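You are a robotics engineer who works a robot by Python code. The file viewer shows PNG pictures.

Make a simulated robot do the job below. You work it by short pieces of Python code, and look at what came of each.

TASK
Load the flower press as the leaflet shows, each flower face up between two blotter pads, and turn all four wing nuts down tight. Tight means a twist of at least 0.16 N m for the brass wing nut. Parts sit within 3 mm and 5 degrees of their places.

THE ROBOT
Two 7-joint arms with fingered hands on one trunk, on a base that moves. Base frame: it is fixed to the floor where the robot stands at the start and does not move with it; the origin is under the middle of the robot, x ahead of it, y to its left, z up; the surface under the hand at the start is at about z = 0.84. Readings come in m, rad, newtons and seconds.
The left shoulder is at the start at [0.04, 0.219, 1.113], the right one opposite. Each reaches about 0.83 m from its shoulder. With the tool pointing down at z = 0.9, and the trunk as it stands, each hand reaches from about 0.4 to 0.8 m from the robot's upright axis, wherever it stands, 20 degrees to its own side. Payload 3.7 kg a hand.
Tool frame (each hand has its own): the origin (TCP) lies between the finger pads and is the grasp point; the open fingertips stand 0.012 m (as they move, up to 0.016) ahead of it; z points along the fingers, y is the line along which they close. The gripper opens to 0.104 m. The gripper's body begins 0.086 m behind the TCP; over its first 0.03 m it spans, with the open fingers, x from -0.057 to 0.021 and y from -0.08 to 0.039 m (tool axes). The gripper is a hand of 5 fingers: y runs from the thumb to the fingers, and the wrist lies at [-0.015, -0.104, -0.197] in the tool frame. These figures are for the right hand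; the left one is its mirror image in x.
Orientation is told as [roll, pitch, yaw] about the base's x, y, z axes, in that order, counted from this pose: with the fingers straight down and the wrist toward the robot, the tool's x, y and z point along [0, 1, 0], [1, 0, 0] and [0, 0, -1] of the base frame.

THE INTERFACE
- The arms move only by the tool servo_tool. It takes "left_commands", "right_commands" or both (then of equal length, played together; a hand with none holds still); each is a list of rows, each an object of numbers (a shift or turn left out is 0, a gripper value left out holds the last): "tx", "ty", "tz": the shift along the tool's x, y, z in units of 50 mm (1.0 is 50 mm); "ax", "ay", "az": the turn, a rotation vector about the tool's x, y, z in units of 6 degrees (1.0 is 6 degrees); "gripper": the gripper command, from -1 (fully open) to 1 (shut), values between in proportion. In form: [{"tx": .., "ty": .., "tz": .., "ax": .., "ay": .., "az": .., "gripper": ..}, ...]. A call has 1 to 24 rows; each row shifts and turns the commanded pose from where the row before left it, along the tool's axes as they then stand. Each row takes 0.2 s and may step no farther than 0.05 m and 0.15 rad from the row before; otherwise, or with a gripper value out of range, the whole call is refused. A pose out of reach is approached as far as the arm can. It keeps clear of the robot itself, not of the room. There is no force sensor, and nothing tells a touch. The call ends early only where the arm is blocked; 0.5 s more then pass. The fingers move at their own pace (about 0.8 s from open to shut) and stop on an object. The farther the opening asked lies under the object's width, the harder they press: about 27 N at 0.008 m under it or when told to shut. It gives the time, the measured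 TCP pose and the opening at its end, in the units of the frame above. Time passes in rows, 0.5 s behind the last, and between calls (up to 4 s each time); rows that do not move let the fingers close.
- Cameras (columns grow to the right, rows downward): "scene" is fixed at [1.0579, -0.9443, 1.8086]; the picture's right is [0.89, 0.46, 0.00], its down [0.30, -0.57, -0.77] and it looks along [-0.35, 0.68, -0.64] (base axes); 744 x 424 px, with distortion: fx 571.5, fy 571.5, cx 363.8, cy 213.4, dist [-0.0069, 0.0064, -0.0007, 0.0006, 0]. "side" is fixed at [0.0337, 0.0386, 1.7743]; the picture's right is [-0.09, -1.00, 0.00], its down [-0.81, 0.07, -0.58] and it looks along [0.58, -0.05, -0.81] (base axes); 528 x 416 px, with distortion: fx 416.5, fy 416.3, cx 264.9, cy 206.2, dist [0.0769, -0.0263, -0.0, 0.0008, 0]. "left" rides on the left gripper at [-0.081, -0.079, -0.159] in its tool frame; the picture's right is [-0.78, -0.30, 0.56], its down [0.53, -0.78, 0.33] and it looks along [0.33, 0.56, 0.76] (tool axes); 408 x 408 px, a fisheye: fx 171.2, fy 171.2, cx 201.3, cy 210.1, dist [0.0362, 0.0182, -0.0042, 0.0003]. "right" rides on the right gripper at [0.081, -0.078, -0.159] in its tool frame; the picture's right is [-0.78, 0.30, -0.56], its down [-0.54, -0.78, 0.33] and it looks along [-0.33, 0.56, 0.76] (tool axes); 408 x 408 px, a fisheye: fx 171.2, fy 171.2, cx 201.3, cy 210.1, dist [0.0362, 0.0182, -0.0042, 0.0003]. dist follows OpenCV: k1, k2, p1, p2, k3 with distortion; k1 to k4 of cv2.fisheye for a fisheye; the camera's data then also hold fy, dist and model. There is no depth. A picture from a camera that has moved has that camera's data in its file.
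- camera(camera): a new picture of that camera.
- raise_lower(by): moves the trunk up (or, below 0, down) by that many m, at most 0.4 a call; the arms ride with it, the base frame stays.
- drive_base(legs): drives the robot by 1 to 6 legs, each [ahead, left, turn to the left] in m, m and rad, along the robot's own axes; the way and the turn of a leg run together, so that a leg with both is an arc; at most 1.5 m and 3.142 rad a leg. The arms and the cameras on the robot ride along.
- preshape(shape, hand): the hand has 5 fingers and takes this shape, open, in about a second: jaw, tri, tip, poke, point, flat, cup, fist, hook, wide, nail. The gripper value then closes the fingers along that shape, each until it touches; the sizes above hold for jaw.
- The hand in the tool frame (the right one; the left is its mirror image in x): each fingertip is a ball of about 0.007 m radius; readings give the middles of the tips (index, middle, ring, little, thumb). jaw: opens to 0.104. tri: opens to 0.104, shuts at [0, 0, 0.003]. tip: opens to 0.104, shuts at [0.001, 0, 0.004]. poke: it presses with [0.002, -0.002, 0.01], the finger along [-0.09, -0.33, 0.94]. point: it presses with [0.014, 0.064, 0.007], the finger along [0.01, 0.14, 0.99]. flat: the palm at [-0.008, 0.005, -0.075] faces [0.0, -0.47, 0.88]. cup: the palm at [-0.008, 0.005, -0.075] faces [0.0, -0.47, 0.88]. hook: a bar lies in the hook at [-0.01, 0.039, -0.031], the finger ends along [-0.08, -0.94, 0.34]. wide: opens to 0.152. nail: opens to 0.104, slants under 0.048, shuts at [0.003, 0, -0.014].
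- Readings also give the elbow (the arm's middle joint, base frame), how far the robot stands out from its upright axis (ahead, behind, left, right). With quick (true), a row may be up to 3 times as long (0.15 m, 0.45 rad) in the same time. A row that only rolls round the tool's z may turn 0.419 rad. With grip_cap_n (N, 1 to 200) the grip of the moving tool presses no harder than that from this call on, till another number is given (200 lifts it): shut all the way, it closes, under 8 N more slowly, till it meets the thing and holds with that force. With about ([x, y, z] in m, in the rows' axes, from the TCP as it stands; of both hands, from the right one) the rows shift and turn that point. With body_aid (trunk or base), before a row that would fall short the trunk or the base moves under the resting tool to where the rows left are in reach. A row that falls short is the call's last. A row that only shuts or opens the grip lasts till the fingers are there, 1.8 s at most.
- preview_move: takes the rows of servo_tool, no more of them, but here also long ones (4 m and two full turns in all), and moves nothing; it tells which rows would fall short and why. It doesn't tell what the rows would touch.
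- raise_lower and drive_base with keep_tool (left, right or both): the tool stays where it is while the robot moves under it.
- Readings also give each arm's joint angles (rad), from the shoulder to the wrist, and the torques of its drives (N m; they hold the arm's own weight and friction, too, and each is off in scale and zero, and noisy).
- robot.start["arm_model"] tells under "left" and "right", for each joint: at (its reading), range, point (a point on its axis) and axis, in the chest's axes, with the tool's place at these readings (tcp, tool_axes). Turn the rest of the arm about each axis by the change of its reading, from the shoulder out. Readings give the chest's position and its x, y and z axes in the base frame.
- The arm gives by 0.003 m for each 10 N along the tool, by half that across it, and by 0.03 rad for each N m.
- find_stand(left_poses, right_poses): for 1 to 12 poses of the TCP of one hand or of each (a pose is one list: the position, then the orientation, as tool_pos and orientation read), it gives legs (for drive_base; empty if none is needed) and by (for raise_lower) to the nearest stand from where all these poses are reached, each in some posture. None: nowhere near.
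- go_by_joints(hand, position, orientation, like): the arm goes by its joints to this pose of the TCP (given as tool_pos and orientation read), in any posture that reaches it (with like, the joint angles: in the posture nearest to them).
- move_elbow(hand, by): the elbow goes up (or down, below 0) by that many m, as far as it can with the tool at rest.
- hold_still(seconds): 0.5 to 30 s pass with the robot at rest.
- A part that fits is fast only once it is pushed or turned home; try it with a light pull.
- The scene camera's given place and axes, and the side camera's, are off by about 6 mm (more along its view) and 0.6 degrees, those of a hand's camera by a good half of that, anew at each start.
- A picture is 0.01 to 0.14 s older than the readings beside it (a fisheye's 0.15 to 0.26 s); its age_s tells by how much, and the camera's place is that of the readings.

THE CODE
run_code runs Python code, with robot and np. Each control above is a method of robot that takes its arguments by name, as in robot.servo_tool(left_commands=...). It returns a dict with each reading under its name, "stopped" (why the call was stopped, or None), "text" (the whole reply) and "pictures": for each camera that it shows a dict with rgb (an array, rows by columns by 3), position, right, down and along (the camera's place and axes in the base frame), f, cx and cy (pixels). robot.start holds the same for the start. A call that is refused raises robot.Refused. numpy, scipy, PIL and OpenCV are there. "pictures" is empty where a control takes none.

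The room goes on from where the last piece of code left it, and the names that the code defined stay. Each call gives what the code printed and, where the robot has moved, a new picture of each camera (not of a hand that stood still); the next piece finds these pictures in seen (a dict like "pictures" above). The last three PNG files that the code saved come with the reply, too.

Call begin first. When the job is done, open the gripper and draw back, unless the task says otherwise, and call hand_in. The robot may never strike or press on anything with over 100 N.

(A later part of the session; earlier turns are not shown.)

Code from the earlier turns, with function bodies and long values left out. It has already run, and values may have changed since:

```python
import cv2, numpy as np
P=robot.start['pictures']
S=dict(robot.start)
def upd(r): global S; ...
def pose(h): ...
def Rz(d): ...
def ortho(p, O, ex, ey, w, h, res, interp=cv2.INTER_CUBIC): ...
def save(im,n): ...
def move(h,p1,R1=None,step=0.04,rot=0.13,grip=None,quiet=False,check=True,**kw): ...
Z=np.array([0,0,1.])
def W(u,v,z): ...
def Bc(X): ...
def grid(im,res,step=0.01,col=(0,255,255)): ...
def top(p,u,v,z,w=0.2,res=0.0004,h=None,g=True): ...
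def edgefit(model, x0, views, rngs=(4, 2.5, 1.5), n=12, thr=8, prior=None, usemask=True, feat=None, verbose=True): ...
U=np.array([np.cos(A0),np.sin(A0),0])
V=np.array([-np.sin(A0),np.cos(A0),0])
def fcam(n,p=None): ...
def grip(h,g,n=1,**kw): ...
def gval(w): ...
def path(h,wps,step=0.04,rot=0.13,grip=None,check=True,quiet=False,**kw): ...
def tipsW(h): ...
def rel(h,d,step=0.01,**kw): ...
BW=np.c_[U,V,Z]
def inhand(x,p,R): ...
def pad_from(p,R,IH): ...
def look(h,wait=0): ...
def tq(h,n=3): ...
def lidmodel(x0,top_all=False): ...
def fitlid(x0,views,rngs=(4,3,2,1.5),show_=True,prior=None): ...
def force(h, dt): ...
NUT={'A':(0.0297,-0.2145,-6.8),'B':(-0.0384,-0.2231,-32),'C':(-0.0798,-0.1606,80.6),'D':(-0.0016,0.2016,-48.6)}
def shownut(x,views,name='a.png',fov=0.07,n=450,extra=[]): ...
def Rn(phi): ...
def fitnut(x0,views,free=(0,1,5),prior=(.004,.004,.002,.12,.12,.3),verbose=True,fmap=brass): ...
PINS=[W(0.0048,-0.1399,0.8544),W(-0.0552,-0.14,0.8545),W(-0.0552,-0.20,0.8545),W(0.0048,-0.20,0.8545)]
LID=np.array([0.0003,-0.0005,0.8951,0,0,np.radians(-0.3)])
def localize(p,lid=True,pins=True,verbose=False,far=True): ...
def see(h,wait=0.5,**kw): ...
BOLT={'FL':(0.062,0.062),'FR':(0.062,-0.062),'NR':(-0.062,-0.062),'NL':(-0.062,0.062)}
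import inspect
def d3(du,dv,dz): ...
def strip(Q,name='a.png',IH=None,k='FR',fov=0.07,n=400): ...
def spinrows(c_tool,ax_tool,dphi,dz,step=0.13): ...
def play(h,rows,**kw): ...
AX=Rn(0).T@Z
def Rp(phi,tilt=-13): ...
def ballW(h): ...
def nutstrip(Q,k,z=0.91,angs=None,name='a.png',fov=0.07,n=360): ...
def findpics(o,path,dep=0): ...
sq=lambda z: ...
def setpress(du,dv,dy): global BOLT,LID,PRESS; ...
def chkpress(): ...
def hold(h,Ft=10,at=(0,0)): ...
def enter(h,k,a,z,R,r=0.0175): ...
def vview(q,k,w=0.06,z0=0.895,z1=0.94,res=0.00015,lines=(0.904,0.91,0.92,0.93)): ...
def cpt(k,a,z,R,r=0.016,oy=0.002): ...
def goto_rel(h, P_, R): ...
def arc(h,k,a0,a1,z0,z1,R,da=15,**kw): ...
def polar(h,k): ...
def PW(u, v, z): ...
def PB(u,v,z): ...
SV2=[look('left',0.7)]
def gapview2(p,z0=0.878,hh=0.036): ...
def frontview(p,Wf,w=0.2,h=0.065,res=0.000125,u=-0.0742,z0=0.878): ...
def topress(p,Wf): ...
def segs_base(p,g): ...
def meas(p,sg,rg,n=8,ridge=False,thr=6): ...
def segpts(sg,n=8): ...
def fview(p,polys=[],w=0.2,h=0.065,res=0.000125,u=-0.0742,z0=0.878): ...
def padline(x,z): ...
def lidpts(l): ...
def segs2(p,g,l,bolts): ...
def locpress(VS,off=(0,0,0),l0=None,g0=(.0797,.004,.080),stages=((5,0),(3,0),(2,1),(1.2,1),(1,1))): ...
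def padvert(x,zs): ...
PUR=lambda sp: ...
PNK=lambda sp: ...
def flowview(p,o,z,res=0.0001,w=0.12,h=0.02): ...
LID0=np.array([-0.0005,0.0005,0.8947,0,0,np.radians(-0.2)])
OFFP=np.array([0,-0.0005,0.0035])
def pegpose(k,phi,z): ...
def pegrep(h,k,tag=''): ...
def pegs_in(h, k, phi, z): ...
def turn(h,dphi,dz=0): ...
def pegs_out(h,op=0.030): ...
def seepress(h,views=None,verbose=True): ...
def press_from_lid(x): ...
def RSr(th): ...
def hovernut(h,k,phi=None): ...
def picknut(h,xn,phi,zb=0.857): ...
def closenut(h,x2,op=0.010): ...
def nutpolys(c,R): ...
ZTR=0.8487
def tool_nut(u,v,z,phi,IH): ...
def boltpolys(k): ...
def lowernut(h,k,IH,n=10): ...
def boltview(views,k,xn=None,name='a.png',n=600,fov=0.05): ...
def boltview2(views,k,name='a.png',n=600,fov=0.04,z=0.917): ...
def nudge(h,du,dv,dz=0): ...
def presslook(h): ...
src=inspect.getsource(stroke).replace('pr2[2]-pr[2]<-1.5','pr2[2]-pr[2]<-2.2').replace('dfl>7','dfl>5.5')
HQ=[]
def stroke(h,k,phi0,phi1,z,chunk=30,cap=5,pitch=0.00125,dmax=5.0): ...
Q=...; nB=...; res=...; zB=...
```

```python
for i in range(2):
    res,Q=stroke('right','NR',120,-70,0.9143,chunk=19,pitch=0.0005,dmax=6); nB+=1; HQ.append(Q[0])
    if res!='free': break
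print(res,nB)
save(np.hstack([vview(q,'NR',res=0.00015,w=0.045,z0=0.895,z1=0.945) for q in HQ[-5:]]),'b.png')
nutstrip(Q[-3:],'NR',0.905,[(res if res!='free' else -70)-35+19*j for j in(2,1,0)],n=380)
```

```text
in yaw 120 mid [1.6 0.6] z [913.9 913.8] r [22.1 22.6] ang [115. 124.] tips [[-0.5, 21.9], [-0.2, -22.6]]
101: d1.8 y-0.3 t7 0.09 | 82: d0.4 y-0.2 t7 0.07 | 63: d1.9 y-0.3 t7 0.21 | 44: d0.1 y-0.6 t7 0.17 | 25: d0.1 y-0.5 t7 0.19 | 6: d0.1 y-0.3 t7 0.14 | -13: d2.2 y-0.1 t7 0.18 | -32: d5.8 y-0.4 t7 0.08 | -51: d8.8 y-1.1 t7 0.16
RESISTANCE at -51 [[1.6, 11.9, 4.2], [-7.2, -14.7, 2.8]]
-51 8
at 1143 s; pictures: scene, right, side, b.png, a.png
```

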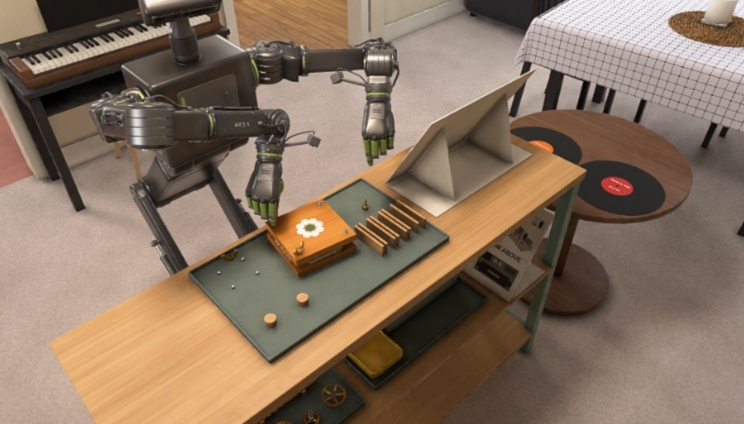

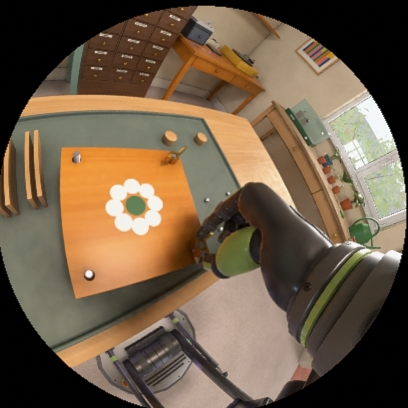

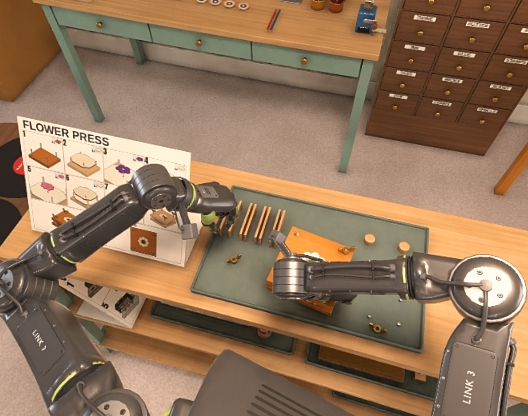

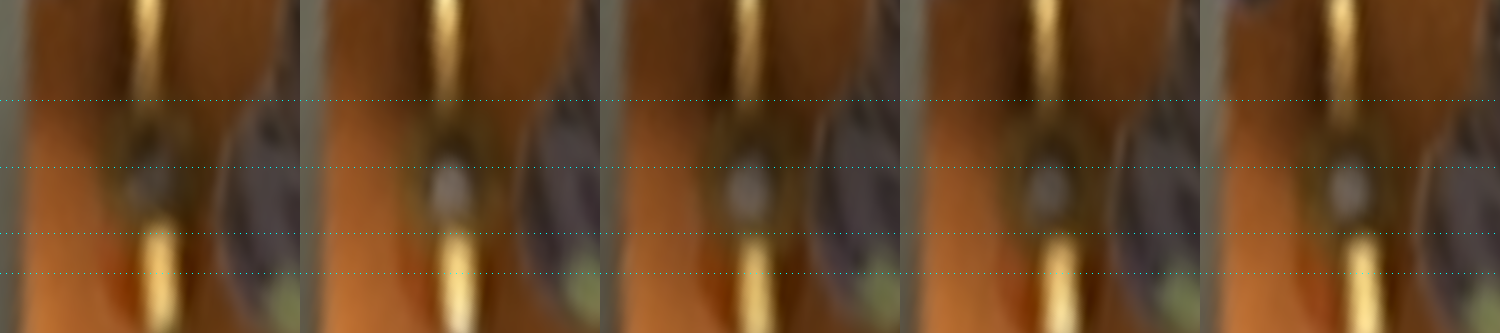

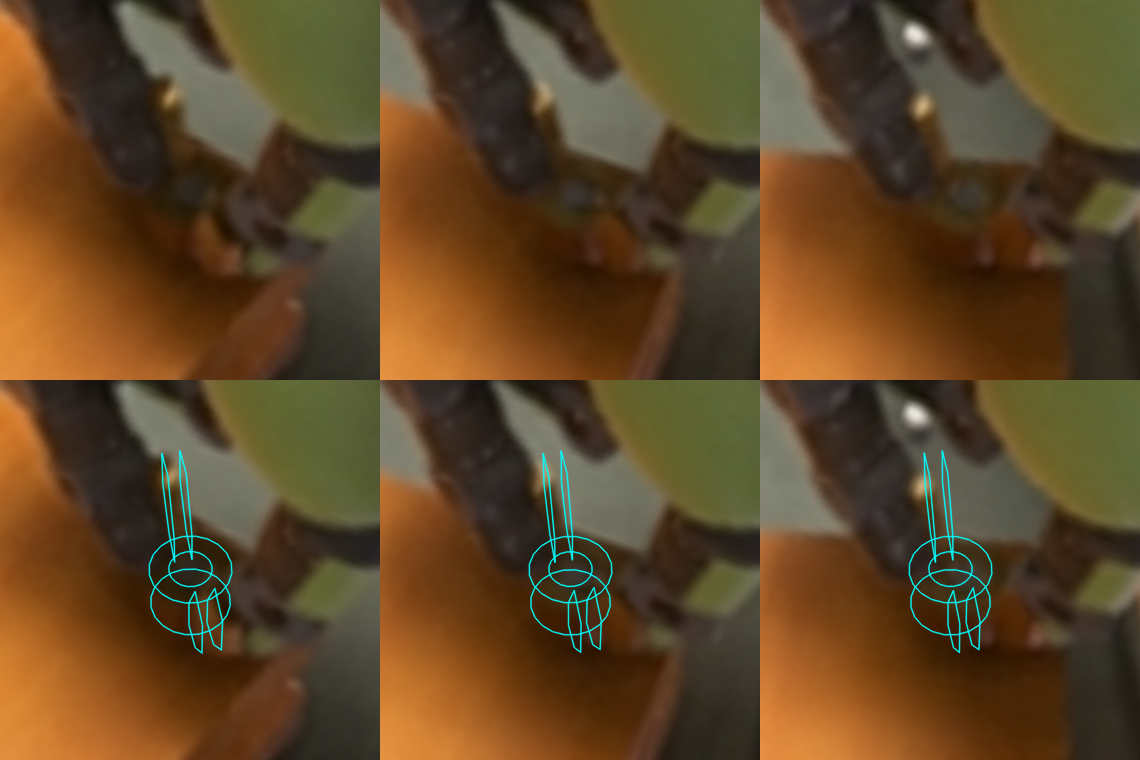

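```python
turn('right',25); pegs_out('right',0.030); rel('right',d3(0,0,15),step=0.01)
path('right',[pegpose('NR',a,0.955) for a in(10,40)],quiet=True)
move('right',W(-0.03,-0.09,0.96),Rn(40),quiet=True); upd(robot.hold_still(seconds=0.5))
ql=see('left',0,lid=False); pr,q=seepress('right',[ql,fcam('side')]); setpress(*pr)
q=see('right',0); WA={'FR':112,'NR':117}
shownut(np.array([*BOLT['NR'],0.905,0,0,np.radians(WA['NR'])]),[q],'b.png')
xn,q=hovernut('right','C',-9.4)
```

```text
press seen [13.2 13.1] -8.7 known [14.4 12.8 -7.6]
loc right far 29 pins 2 edge 50 dpos [ 1.   0.1 -1. ] drot [-0.3 -1.7  1.4]
nut [ -79.2 -159.9  848.7] [ 0.   0.  79.5] cost 29.7
at 1157 s; pictures: scene, right, side, b.png, a.png
```

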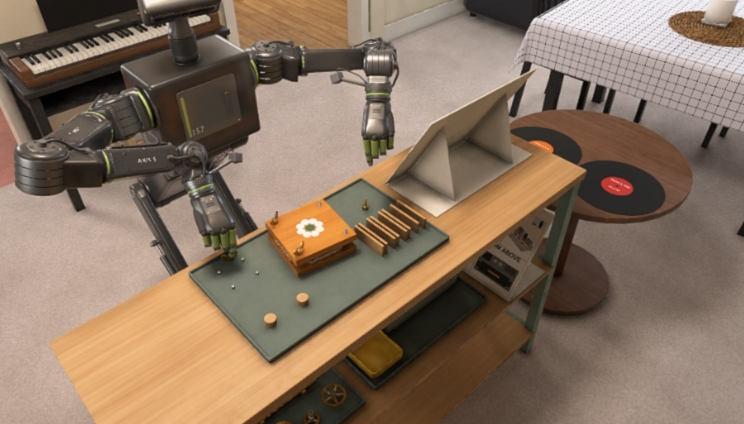

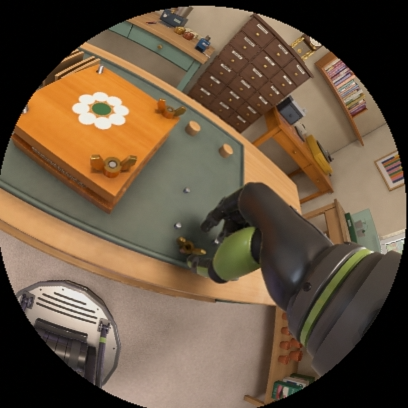

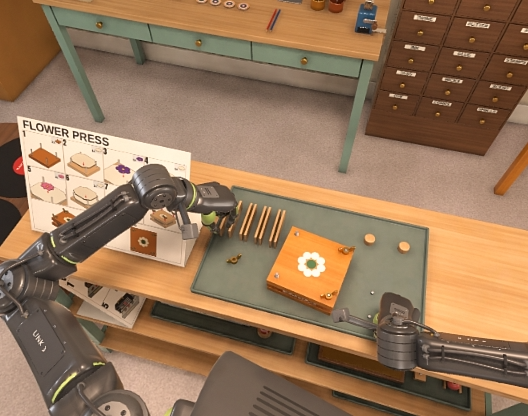

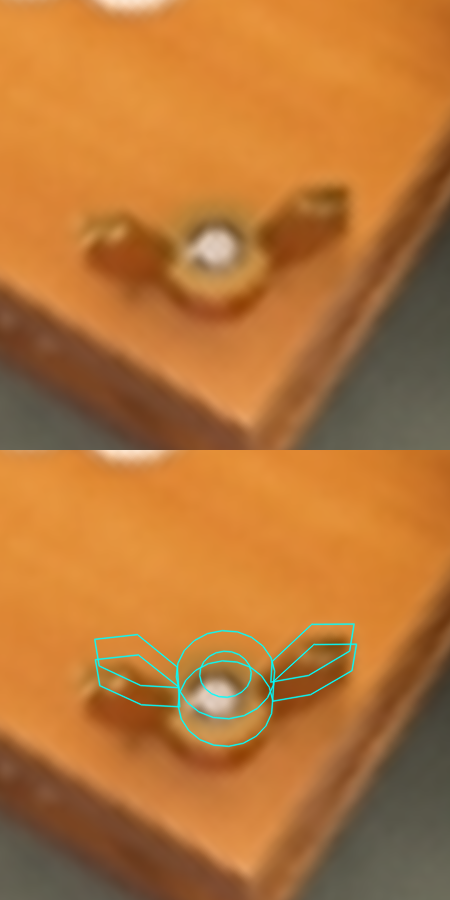

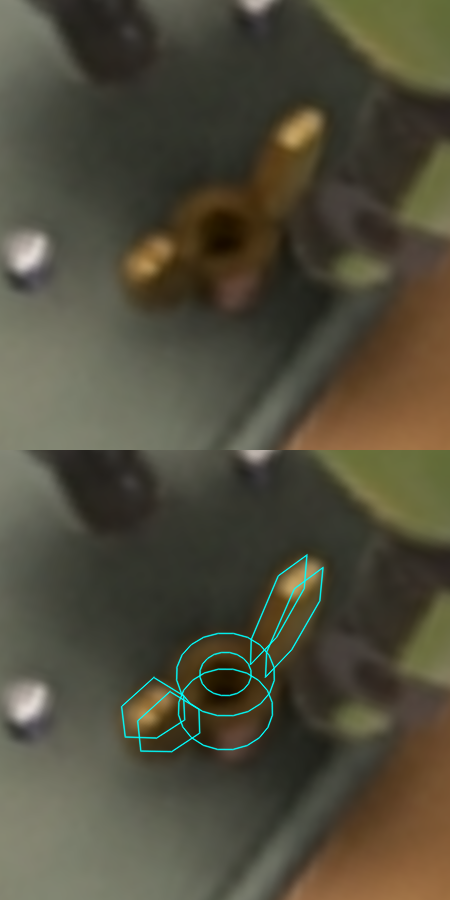

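```python
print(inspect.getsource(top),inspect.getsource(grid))
ims=[grid(ortho(p,W(-0.1,-0.0,0.853),-V,Z,0.06,0.04,0.0001),0.0001,0.005) for p in (SV2[2],SV2[6])]
t_=grid(ortho(q,W(-0.095,-0.12,0.853),-V,U,0.06,0.04,0.0001),0.0001,0.005)
print([Bc(p['position']) for p in (SV2[2],SV2[6],q)])
save(np.hstack(ims+[t_]),'a.png')
```

```text
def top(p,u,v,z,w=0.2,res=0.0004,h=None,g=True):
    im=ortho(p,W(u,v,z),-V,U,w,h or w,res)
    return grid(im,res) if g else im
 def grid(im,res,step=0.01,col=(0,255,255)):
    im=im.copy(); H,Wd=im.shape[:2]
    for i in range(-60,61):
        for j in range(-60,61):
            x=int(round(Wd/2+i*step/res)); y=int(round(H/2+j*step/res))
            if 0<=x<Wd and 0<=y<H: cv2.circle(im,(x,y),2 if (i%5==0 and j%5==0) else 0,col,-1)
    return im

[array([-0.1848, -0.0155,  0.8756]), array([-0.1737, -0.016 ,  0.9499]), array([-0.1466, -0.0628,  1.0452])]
at 1157 s; pictures: a.png
```

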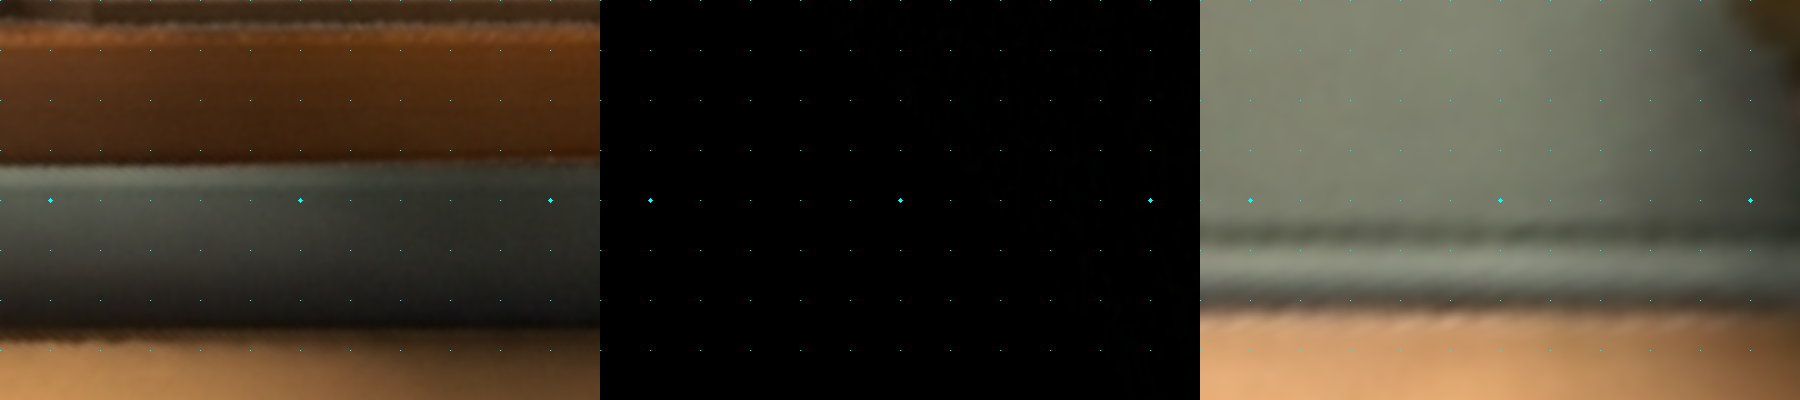

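```python
R=Rn(-10)
move('right',W(xn[0],xn[1],0.872)-R@OFFP,R,step=0.006,quiet=True); q=see('right',0.5); x1=fitnut(xn,[q])
move('right',W(x1[0],x1[1],0.8635)-R@OFFP,R,step=0.004,quiet=True); q=see('right',0.5); print(Bc(tipsW('right')[[0,4]].mean(0)))
grip('right',gval(0.012),4,grip_cap_n=3); print(np.array(S['right_fingertips'])[[0,4]])
rel('right',d3(15,-8,0),step=0.003)
grip('right',gval(0.028),3); rel('right',d3(0,0,8),step=0.004)
q=see('right',0.5); xn=fitnut(x1+[0.015,-0.008,0,0,0,0],[q]); shownut(xn,[q])
```

```text
nut [ -79.4 -160.1  848.7] [ 0.   0.  80.3] cost 43.5
[-0.0795 -0.1608  0.8638]
[[ 0.0011  0.0136  0.0025]
 [-0.001  -0.0214  0.004 ]]
nut [ -71.2 -161.9  848.7] [ 0.   0.  80.6] cost 43.8
at 1170 s; pictures: scene, right, side, a.png
```

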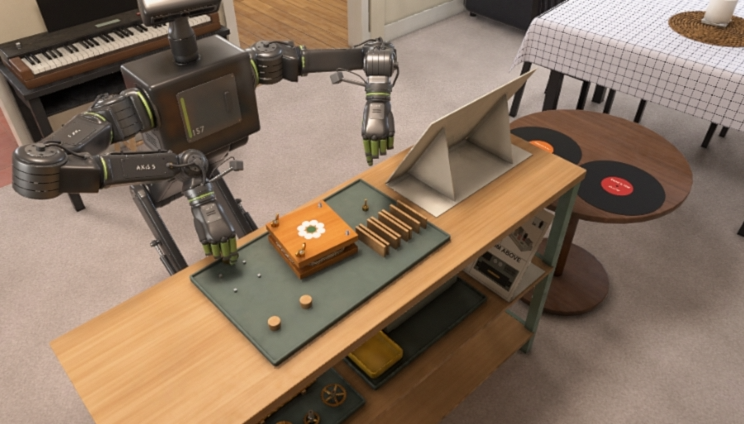

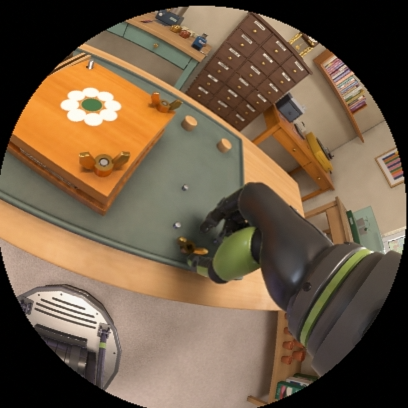

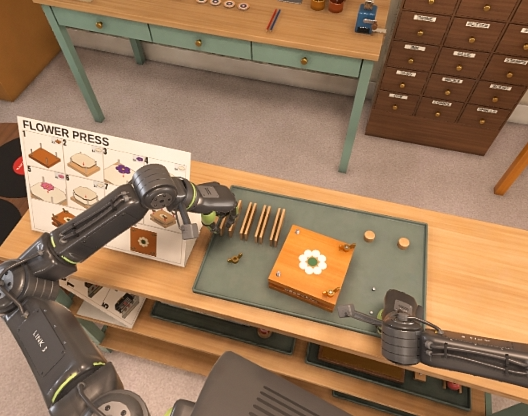

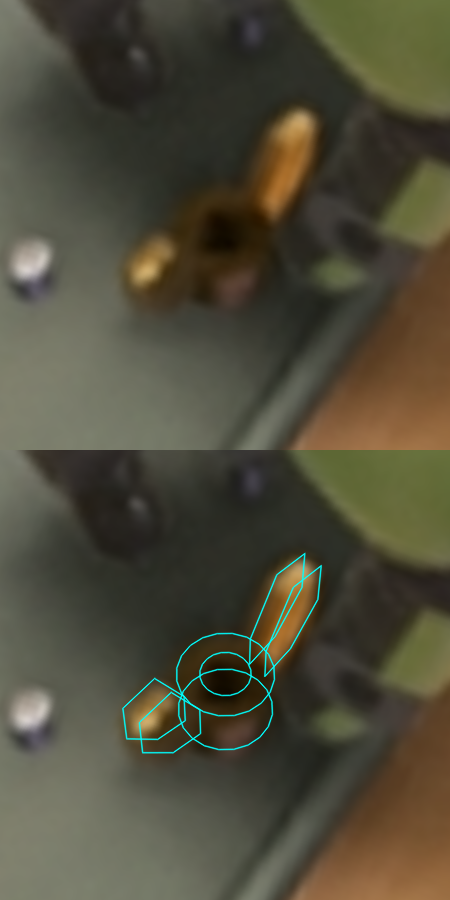

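```python
rel('right',d3(0,0,50),step=0.015)
move('right',W(0.02,-0.15,0.95),Rn(25),quiet=True)
q=see('right',0.7,lid=False,pins=False,verbose=True); ql=see('left',0,lid=False,pins=False,verbose=True); FS=[fcam('side'),fcam('scene')]
PINS0=np.array(PINS).copy(); print([Bc(p).round(4) for p in PINS0])
x0=LID.copy(); x0[0]+=0.004
x=fitlid(x0,[ql,q,FS[0]],rngs=(8,6,4,3,2,1.5),show_=False,prior=(.02,.02,.001,.01,.01,.3))
save(np.hstack([top(q,-0.025,-0.17,0.8545,w=0.16,res=0.00025),top(fcam('side',P['side']),0.04,0,0.855,w=0.56,h=0.4,res=0.000625,g=False)]),'a.png')
a_=top(fcam('side',P['side']),0.04,0,0.855,w=0.6,h=0.4,res=0.0006,g=False); b_=top(FS[0],0.04,0,0.855,w=0.6,h=0.4,res=0.0006,g=False)
save((a_//2+b_//2),'b.png')
```

```text
loc right far 80 pins 0 edge 0 dpos [-0.1  0.1 -0.1] drot [-0.3  0.6  0.6]
loc left far 36 pins 0 edge 0 dpos [ 0.  -0.3 -0.2] drot [-3.1  1.6  1.5]
[array([ 0.0048, -0.1399,  0.8544]), array([-0.0552, -0.14  ,  0.8545]), array([-0.0552, -0.2   ,  0.8545]), array([ 0.0048, -0.2   ,  0.8545])]
lid [ 19.5  10.8 895.1] [ 0.  -0.4 -7.6]
at 1174 s; pictures: scene, right, side, a.png, b.png
```

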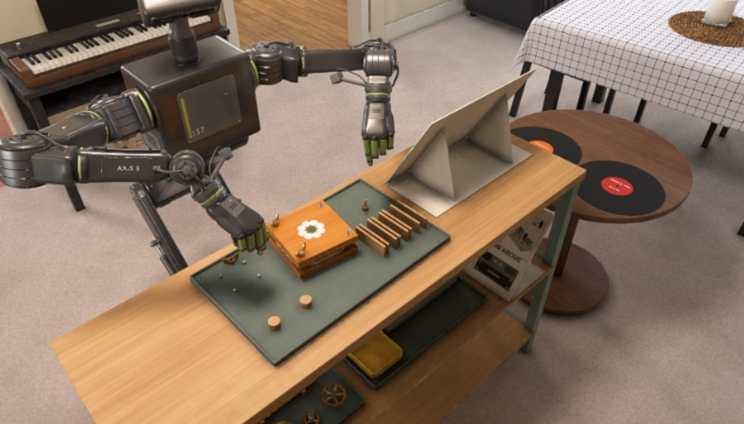

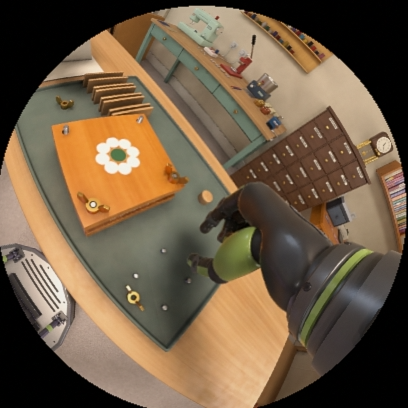

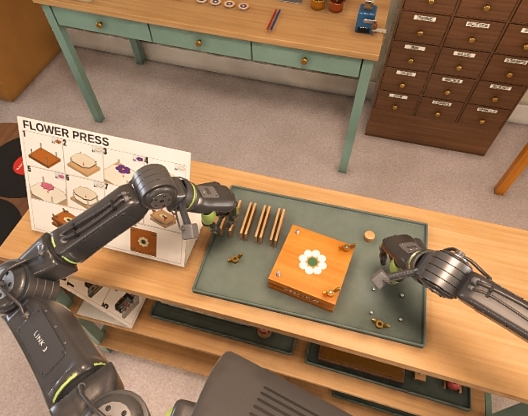

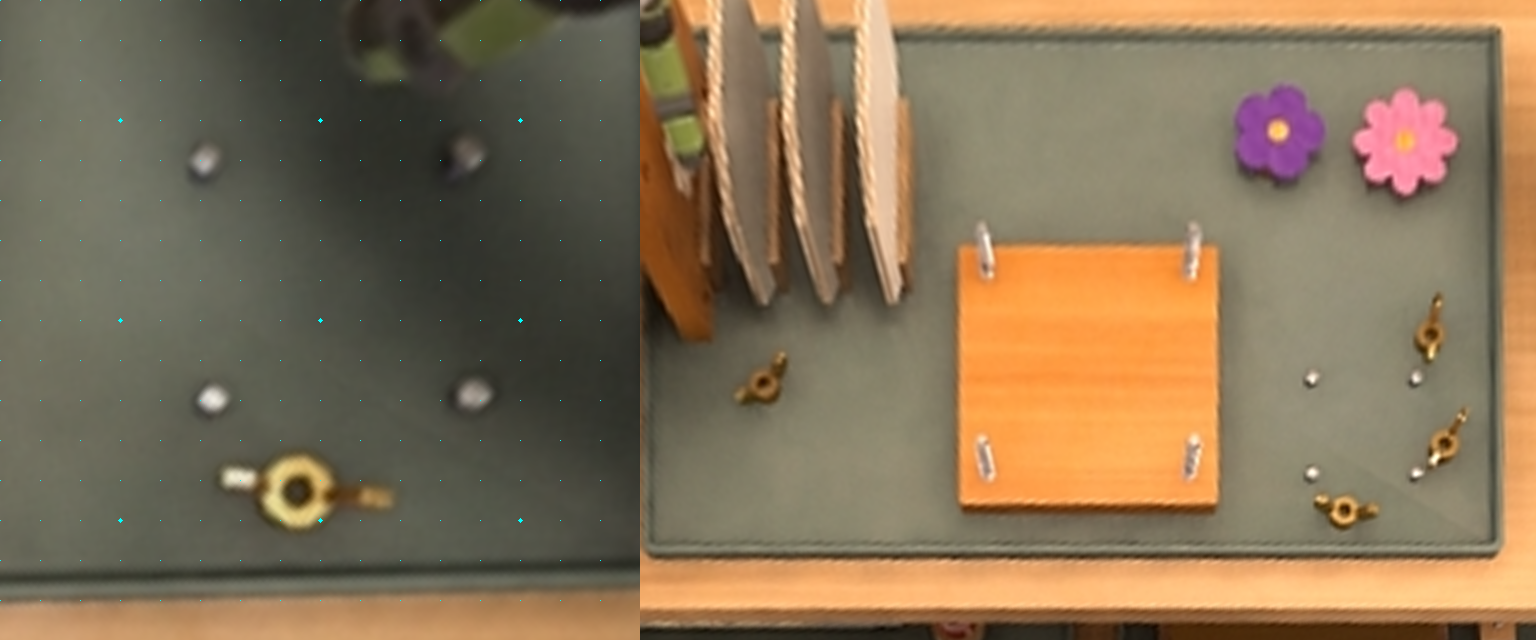

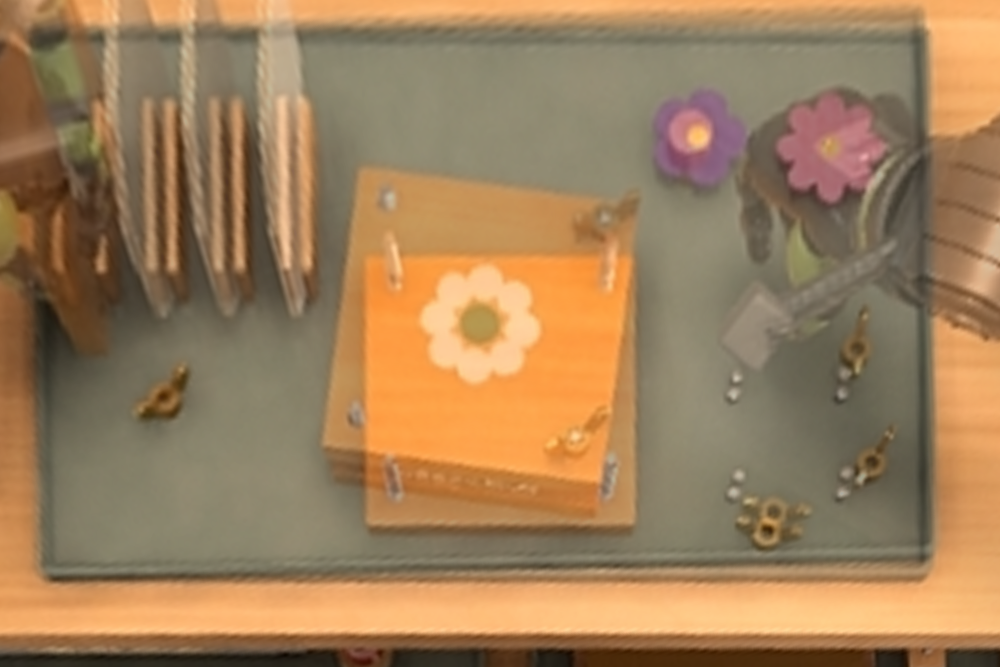

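```python
press_from_lid(x)
PINS=np.array([W(u,v,0.8545) for u,v in[(0.01475,-0.141),(0.01575,-0.2065),(-0.04475,-0.143),(-0.04375,-0.2083)]])
grip('right',gval(0.014),2,grip_cap_n=4)
xn=fitnut(xn,[q]); a_=xn[5]; R=Rn(np.degrees(a_)-90); wp=lambda x:np.array([x[0]-0.0155*np.cos(x[5]),x[1]-0.0155*np.sin(x[5])])
move('right',W(*wp(xn),0.91)-R@OFFP,R,quiet=True)
move('right',W(*wp(xn),0.882)-R@OFFP,R,step=0.01,quiet=True); t0=tq('right',3); q=see('right',0,verbose=True); x1=fitnut(xn,[q])
move('right',W(*wp(x1),0.8675)-R@OFFP,R,step=0.004,quiet=True); t1=tq('right',3); q=see('right',0); x2=fitnut(x1,[q])
print(Bc(tipsW('right')[[0,4]].mean(0)),wp(x2),force('right',t1-t0).round(1),np.array(S['right_fingertips'])[[0,4]]); shownut(x2,[q])
```

```text
press [20.  10.2 -7.4]
nut [ -67.9 -164.9  848.7] [ 0.  0. 82.] cost 110.5
loc right far 27 pins 3 edge 37 dpos [ 1.2  1.1 -1.4] drot [-0.5  1.3 -0.6]
nut [ -67.2 -162.9  848.7] [ 0.   0.  82.3] cost 16.3
nut [ -67.7 -163.2  848.7] [ 0.   0.  80.4] cost 42.0
[-0.0697 -0.1781  0.8686] [-0.0703 -0.1785] [-0.6 -0.1  0.5] [[ 0.0002  0.0136  0.0036]
 [-0.0003 -0.0145  0.0031]]
at 1182 s; pictures: scene, right, side, a.png
```

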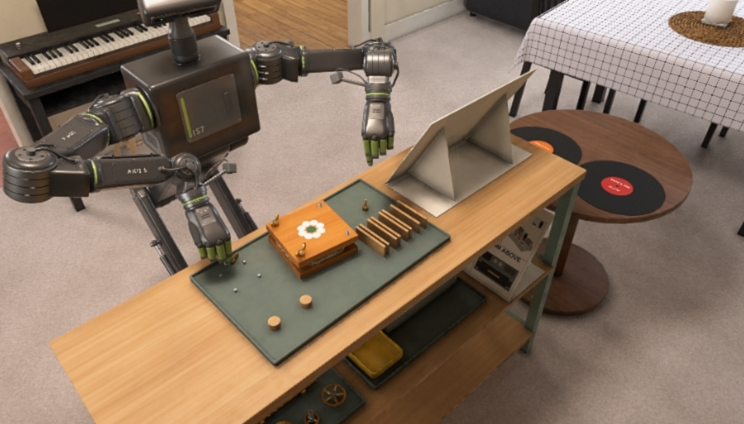

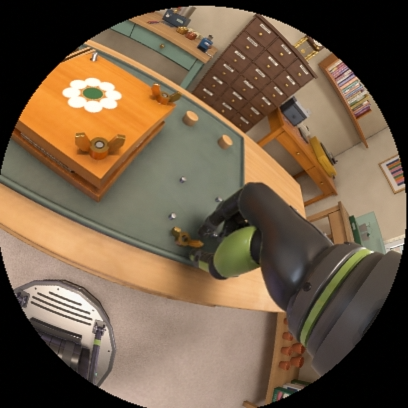

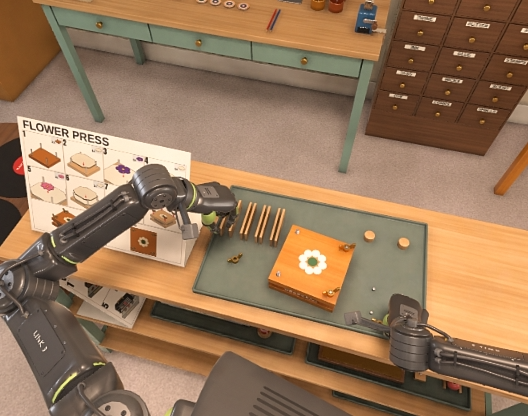

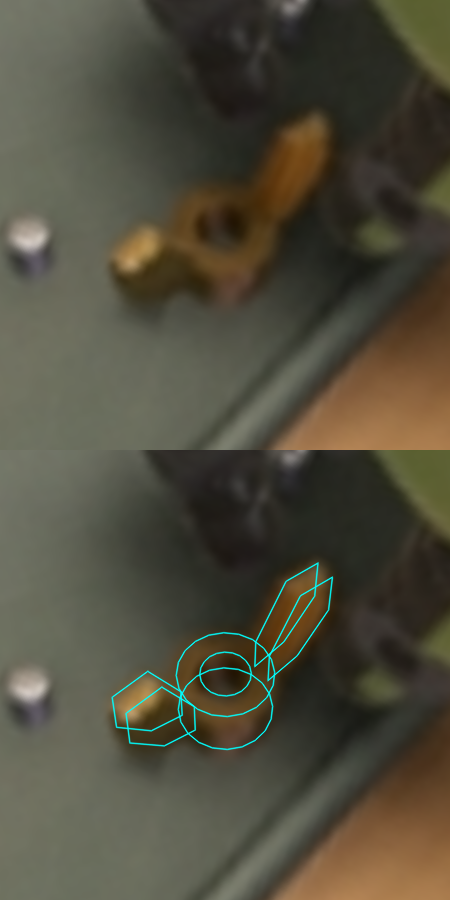

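```python
nudge('right',0,0,-2.2); t1=tq('right',3); print(force('right',t1-t0).round(1),np.array(S['right_fingertips'])[[0,4]].tolist())
grip('right',gval(0.0),6,grip_cap_n=6); q=see('right',0); print(S['right_opening'],np.array(S['right_fingertips'])[[0,4]].tolist()); x3=fitnut(x2,[q]); IH=inhand(x3,q['tp'],q['tR'])
rel('right',d3(0,0,12),step=0.003); q2=see('right',0.5); x4=pad_from(q2['tp'],q2['tR'],IH); x5=fitnut(x4,[q2],free=(2,3,4,5)); strip([q,q2],IH=IH,n=500)
```

```text
[-0.6 -0.1  0.8] [[0.0002, 0.0136, 0.0036], [-0.0003, -0.0145, 0.0031]]
0.0023 [[0.0019, 0.0067, 0.004], [-0.0006, -0.008, 0.0009]]
nut [ -68.  -162.7  848.7] [ 0.   0.  88.5] cost 32.3
nut [ -66.1 -166.9  855.7] [ 3.6 -1.4 89.4] cost 43.5
at 1188 s; pictures: scene, right, side, a.png
```

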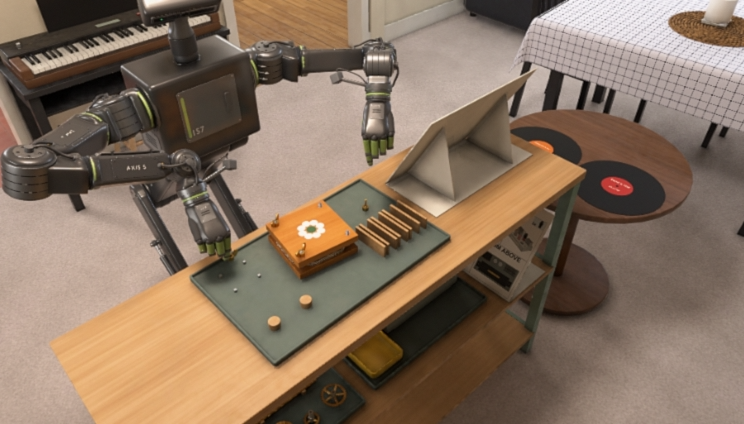

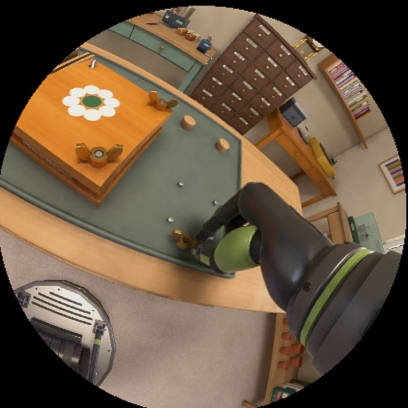

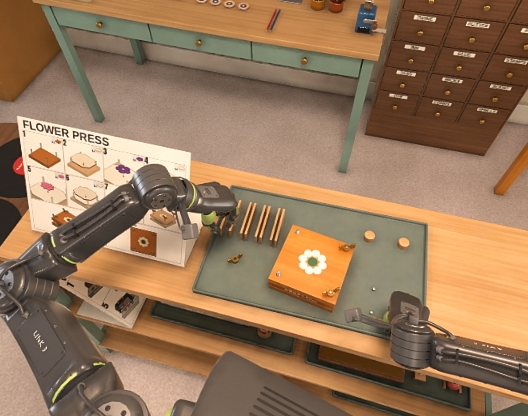

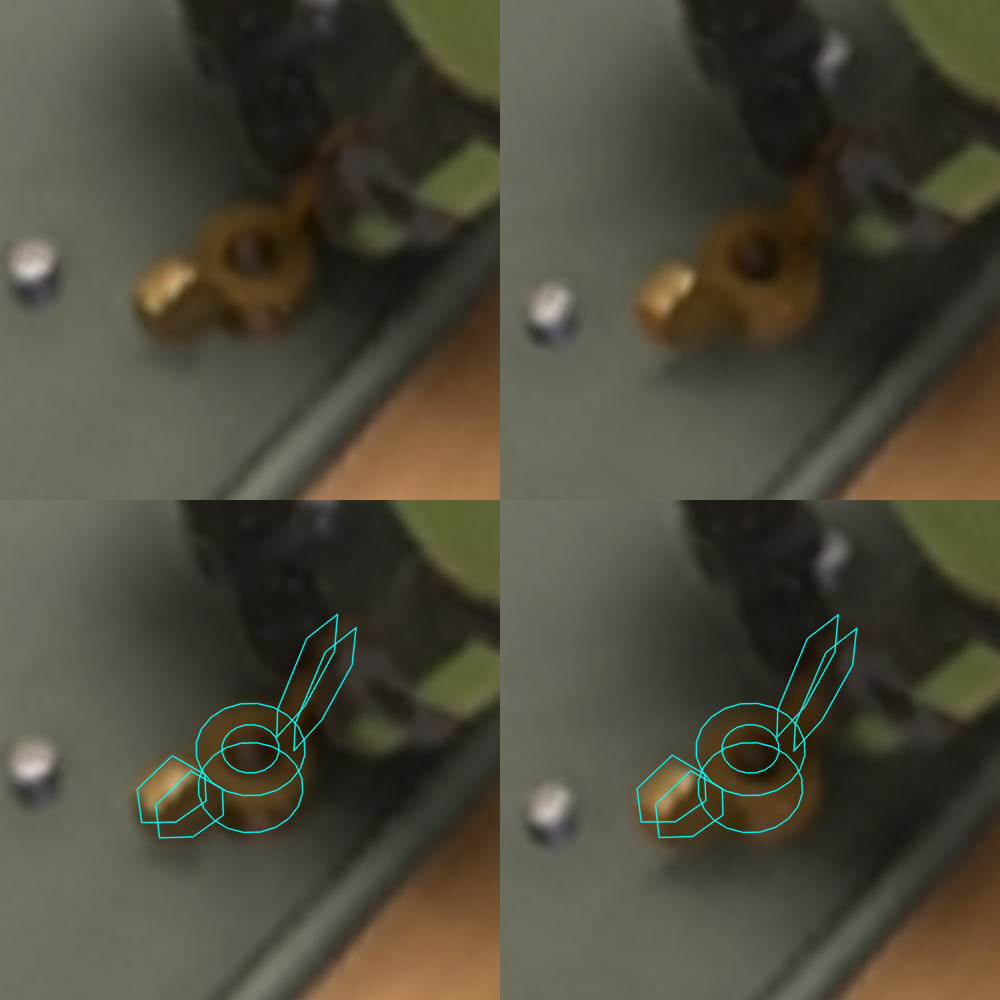

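```python
rel('right',d3(0,0,6),step=0.003); rel('right',d3(52,-12,0),step=0.008); rel('right',d3(0,0,-12),step=0.003); t0=tq('right',2)
rel('right',d3(0,0,-5.5),step=0.002); print(force('right',tq('right',2)-t0).round(1)); see('right',0); print(Bc(tipsW('right')[[0,4]].mean(0)))
grip('right',gval(0.008),2); grip('right',gval(0.028),3); rel('right',d3(0,0,16),step=0.004)
q=see('right',0.5); xn=fitnut([-0.015,-0.176,ZTR,0,0,np.radians(88)],[q]); NUT['C']=(xn[0],xn[1],np.degrees(xn[5]))
R=Rn(NUT['C'][2]-90); move('right',W(xn[0],xn[1],0.884)-R@OFFP,R,step=0.01,quiet=True); q=see('right',0.5); xn=fitnut(xn,[q]); shownut(xn,[q])
```

```text
[-0.2 -0.   0.2]
[-0.0183 -0.189   0.8687]
nut [ -17.1 -175.4  848.7] [ 0.   0.  87.1] cost 15.7
nut [ -18.1 -180.1  848.7] [ 0.   0.  87.9] cost 16.0
at 1200 s; pictures: scene, right, side, a.png
```

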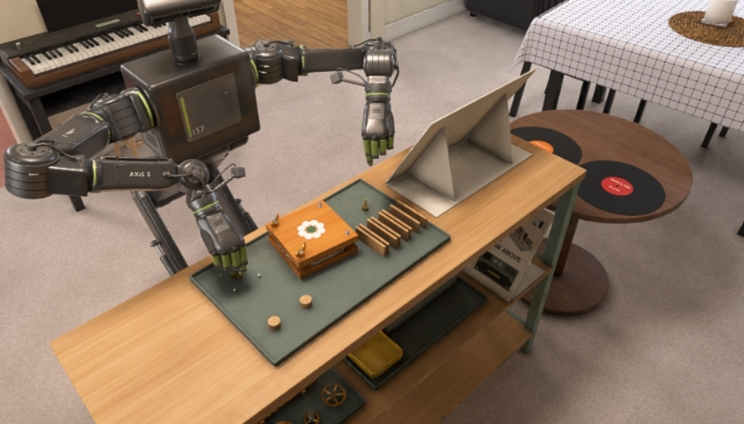

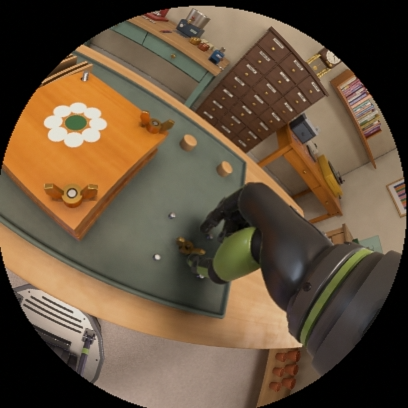

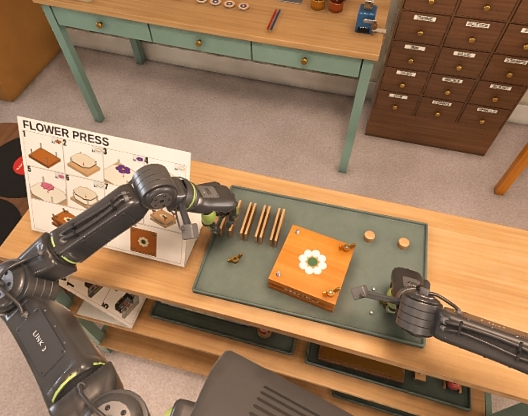

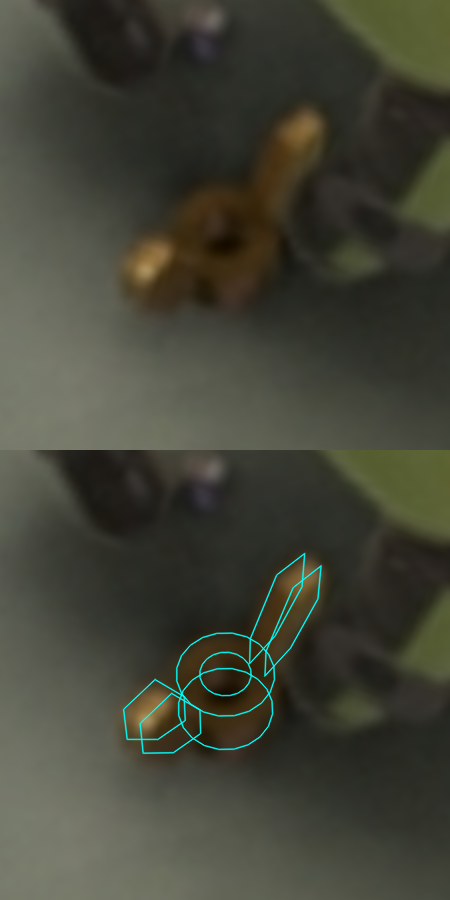

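```python
p0=look('right',0)
for kw in(dict(),dict(lid=False),dict(lid=False,pins=False),dict(far=False,lid=False)): localize(p0,verbose=True,**kw)
see('right',0)
x2,q=picknut('right',xn,np.degrees(xn[5])-90,zb=0.8575)
tm=Bc(tipsW('right')[[0,4]].mean(0)); e=(x2[:2]-tm[:2])*1000
if np.abs(e).max()>1.2 or abs(tm[2]-0.8575)>0.0015: print('off',e,tm); shownut(x2,[q])
else:
    NHC,Q=closenut('right',x2); strip(Q,IH=NHC,n=500)
```

```text
loc right far 46 pins 3 edge 37 dpos [-1.1 -1.9  0.4] drot [0.5 0.6 1.6]
loc right far 46 pins 3 edge 0 dpos [ 1.   2.5 -0.2] drot [ 0.3  0.5 -0.7]
loc right far 46 pins 0 edge 0 dpos [-0.3  0.2 -0. ] drot [0.2 0.5 0.6]
loc right far 0 pins 3 edge 0 dpos [ 1.1  2.5 -0.2] drot [ 1.4 -1.   2.5]
nut [ -18.3 -176.2  848.7] [ 0.   0.  86.8] cost 31.3
nut [ -16.8 -175.   848.7] [ 0.   0.  86.9] cost 30.2
tips-mid minus nut [ 1.4 -0.9  8.6] force [-0.5 -0.2  0.2]
off [-1.4157  0.8576] [-0.0153 -0.1758  0.8573]
at 1204 s; pictures: scene, right, side, a.png
```

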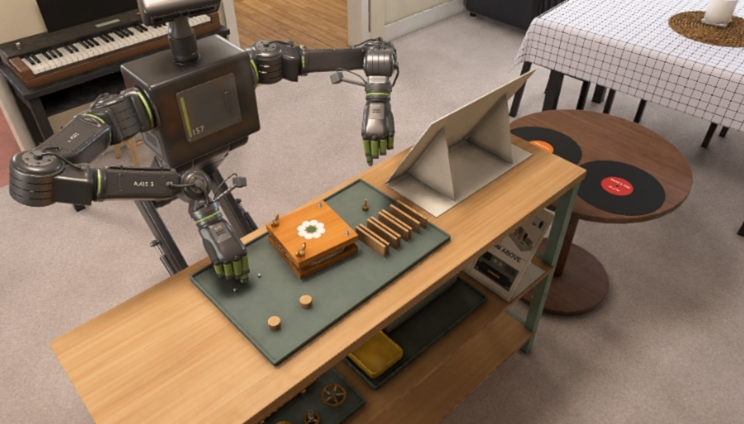

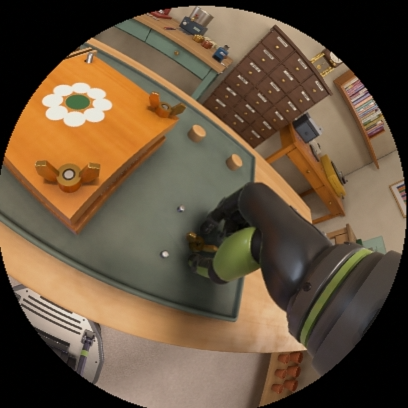

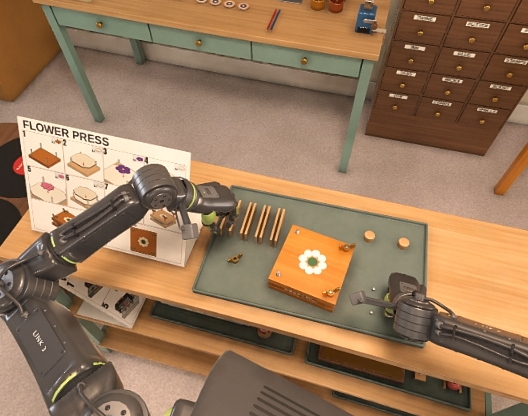

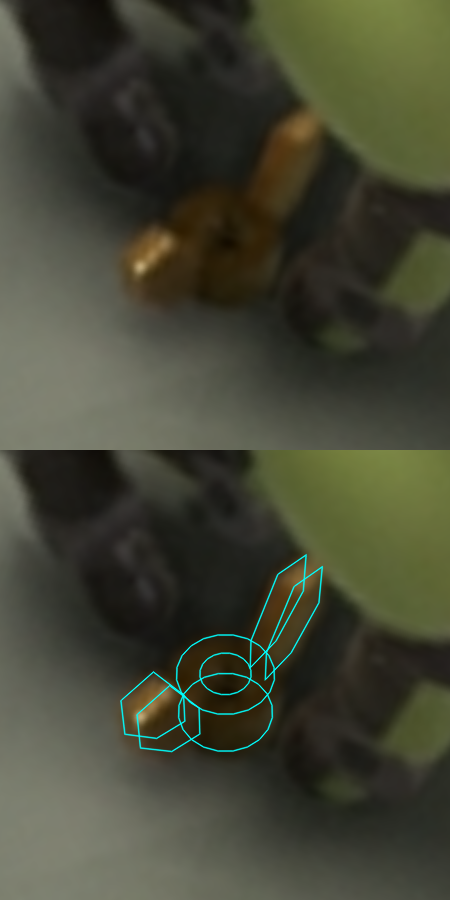

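```python
PINS=np.zeros((0,3))
nudge('right',-1.0,0.7); q=see('right',0.5); x2=fitnut(x2,[q]); print((Bc(tipsW('right')[[0,4]].mean(0))-x2[:3])*1000)
NHC,Q=closenut('right',x2); strip(Q,IH=NHC,n=500)
```

```text
nut [ -18.6 -175.6  848.7] [ 0.   0.  86.3] cost 37.0
[-0.3641  0.1744 10.0686]
nut [ -17.7 -173.6  848.7] [ 0.   0.  88.1] cost 41.3
open 0.014 [[0.0009, 0.0115, 0.0049], [0.0004, -0.0157, 0.0018]]
in hand [ 2.2 -1.8 11.7]
nut [ -20.3 -177.5  868. ] [ 4.  -1.1 88.3] cost 34.7
pred [ -20.3 -177.5  870. ] [ 0.   0.1 88.2] [[0.0009, 0.0115, 0.0049], [0.0004, -0.0157, 0.0018]]
at 1210 s; pictures: scene, right, side, a.png
```

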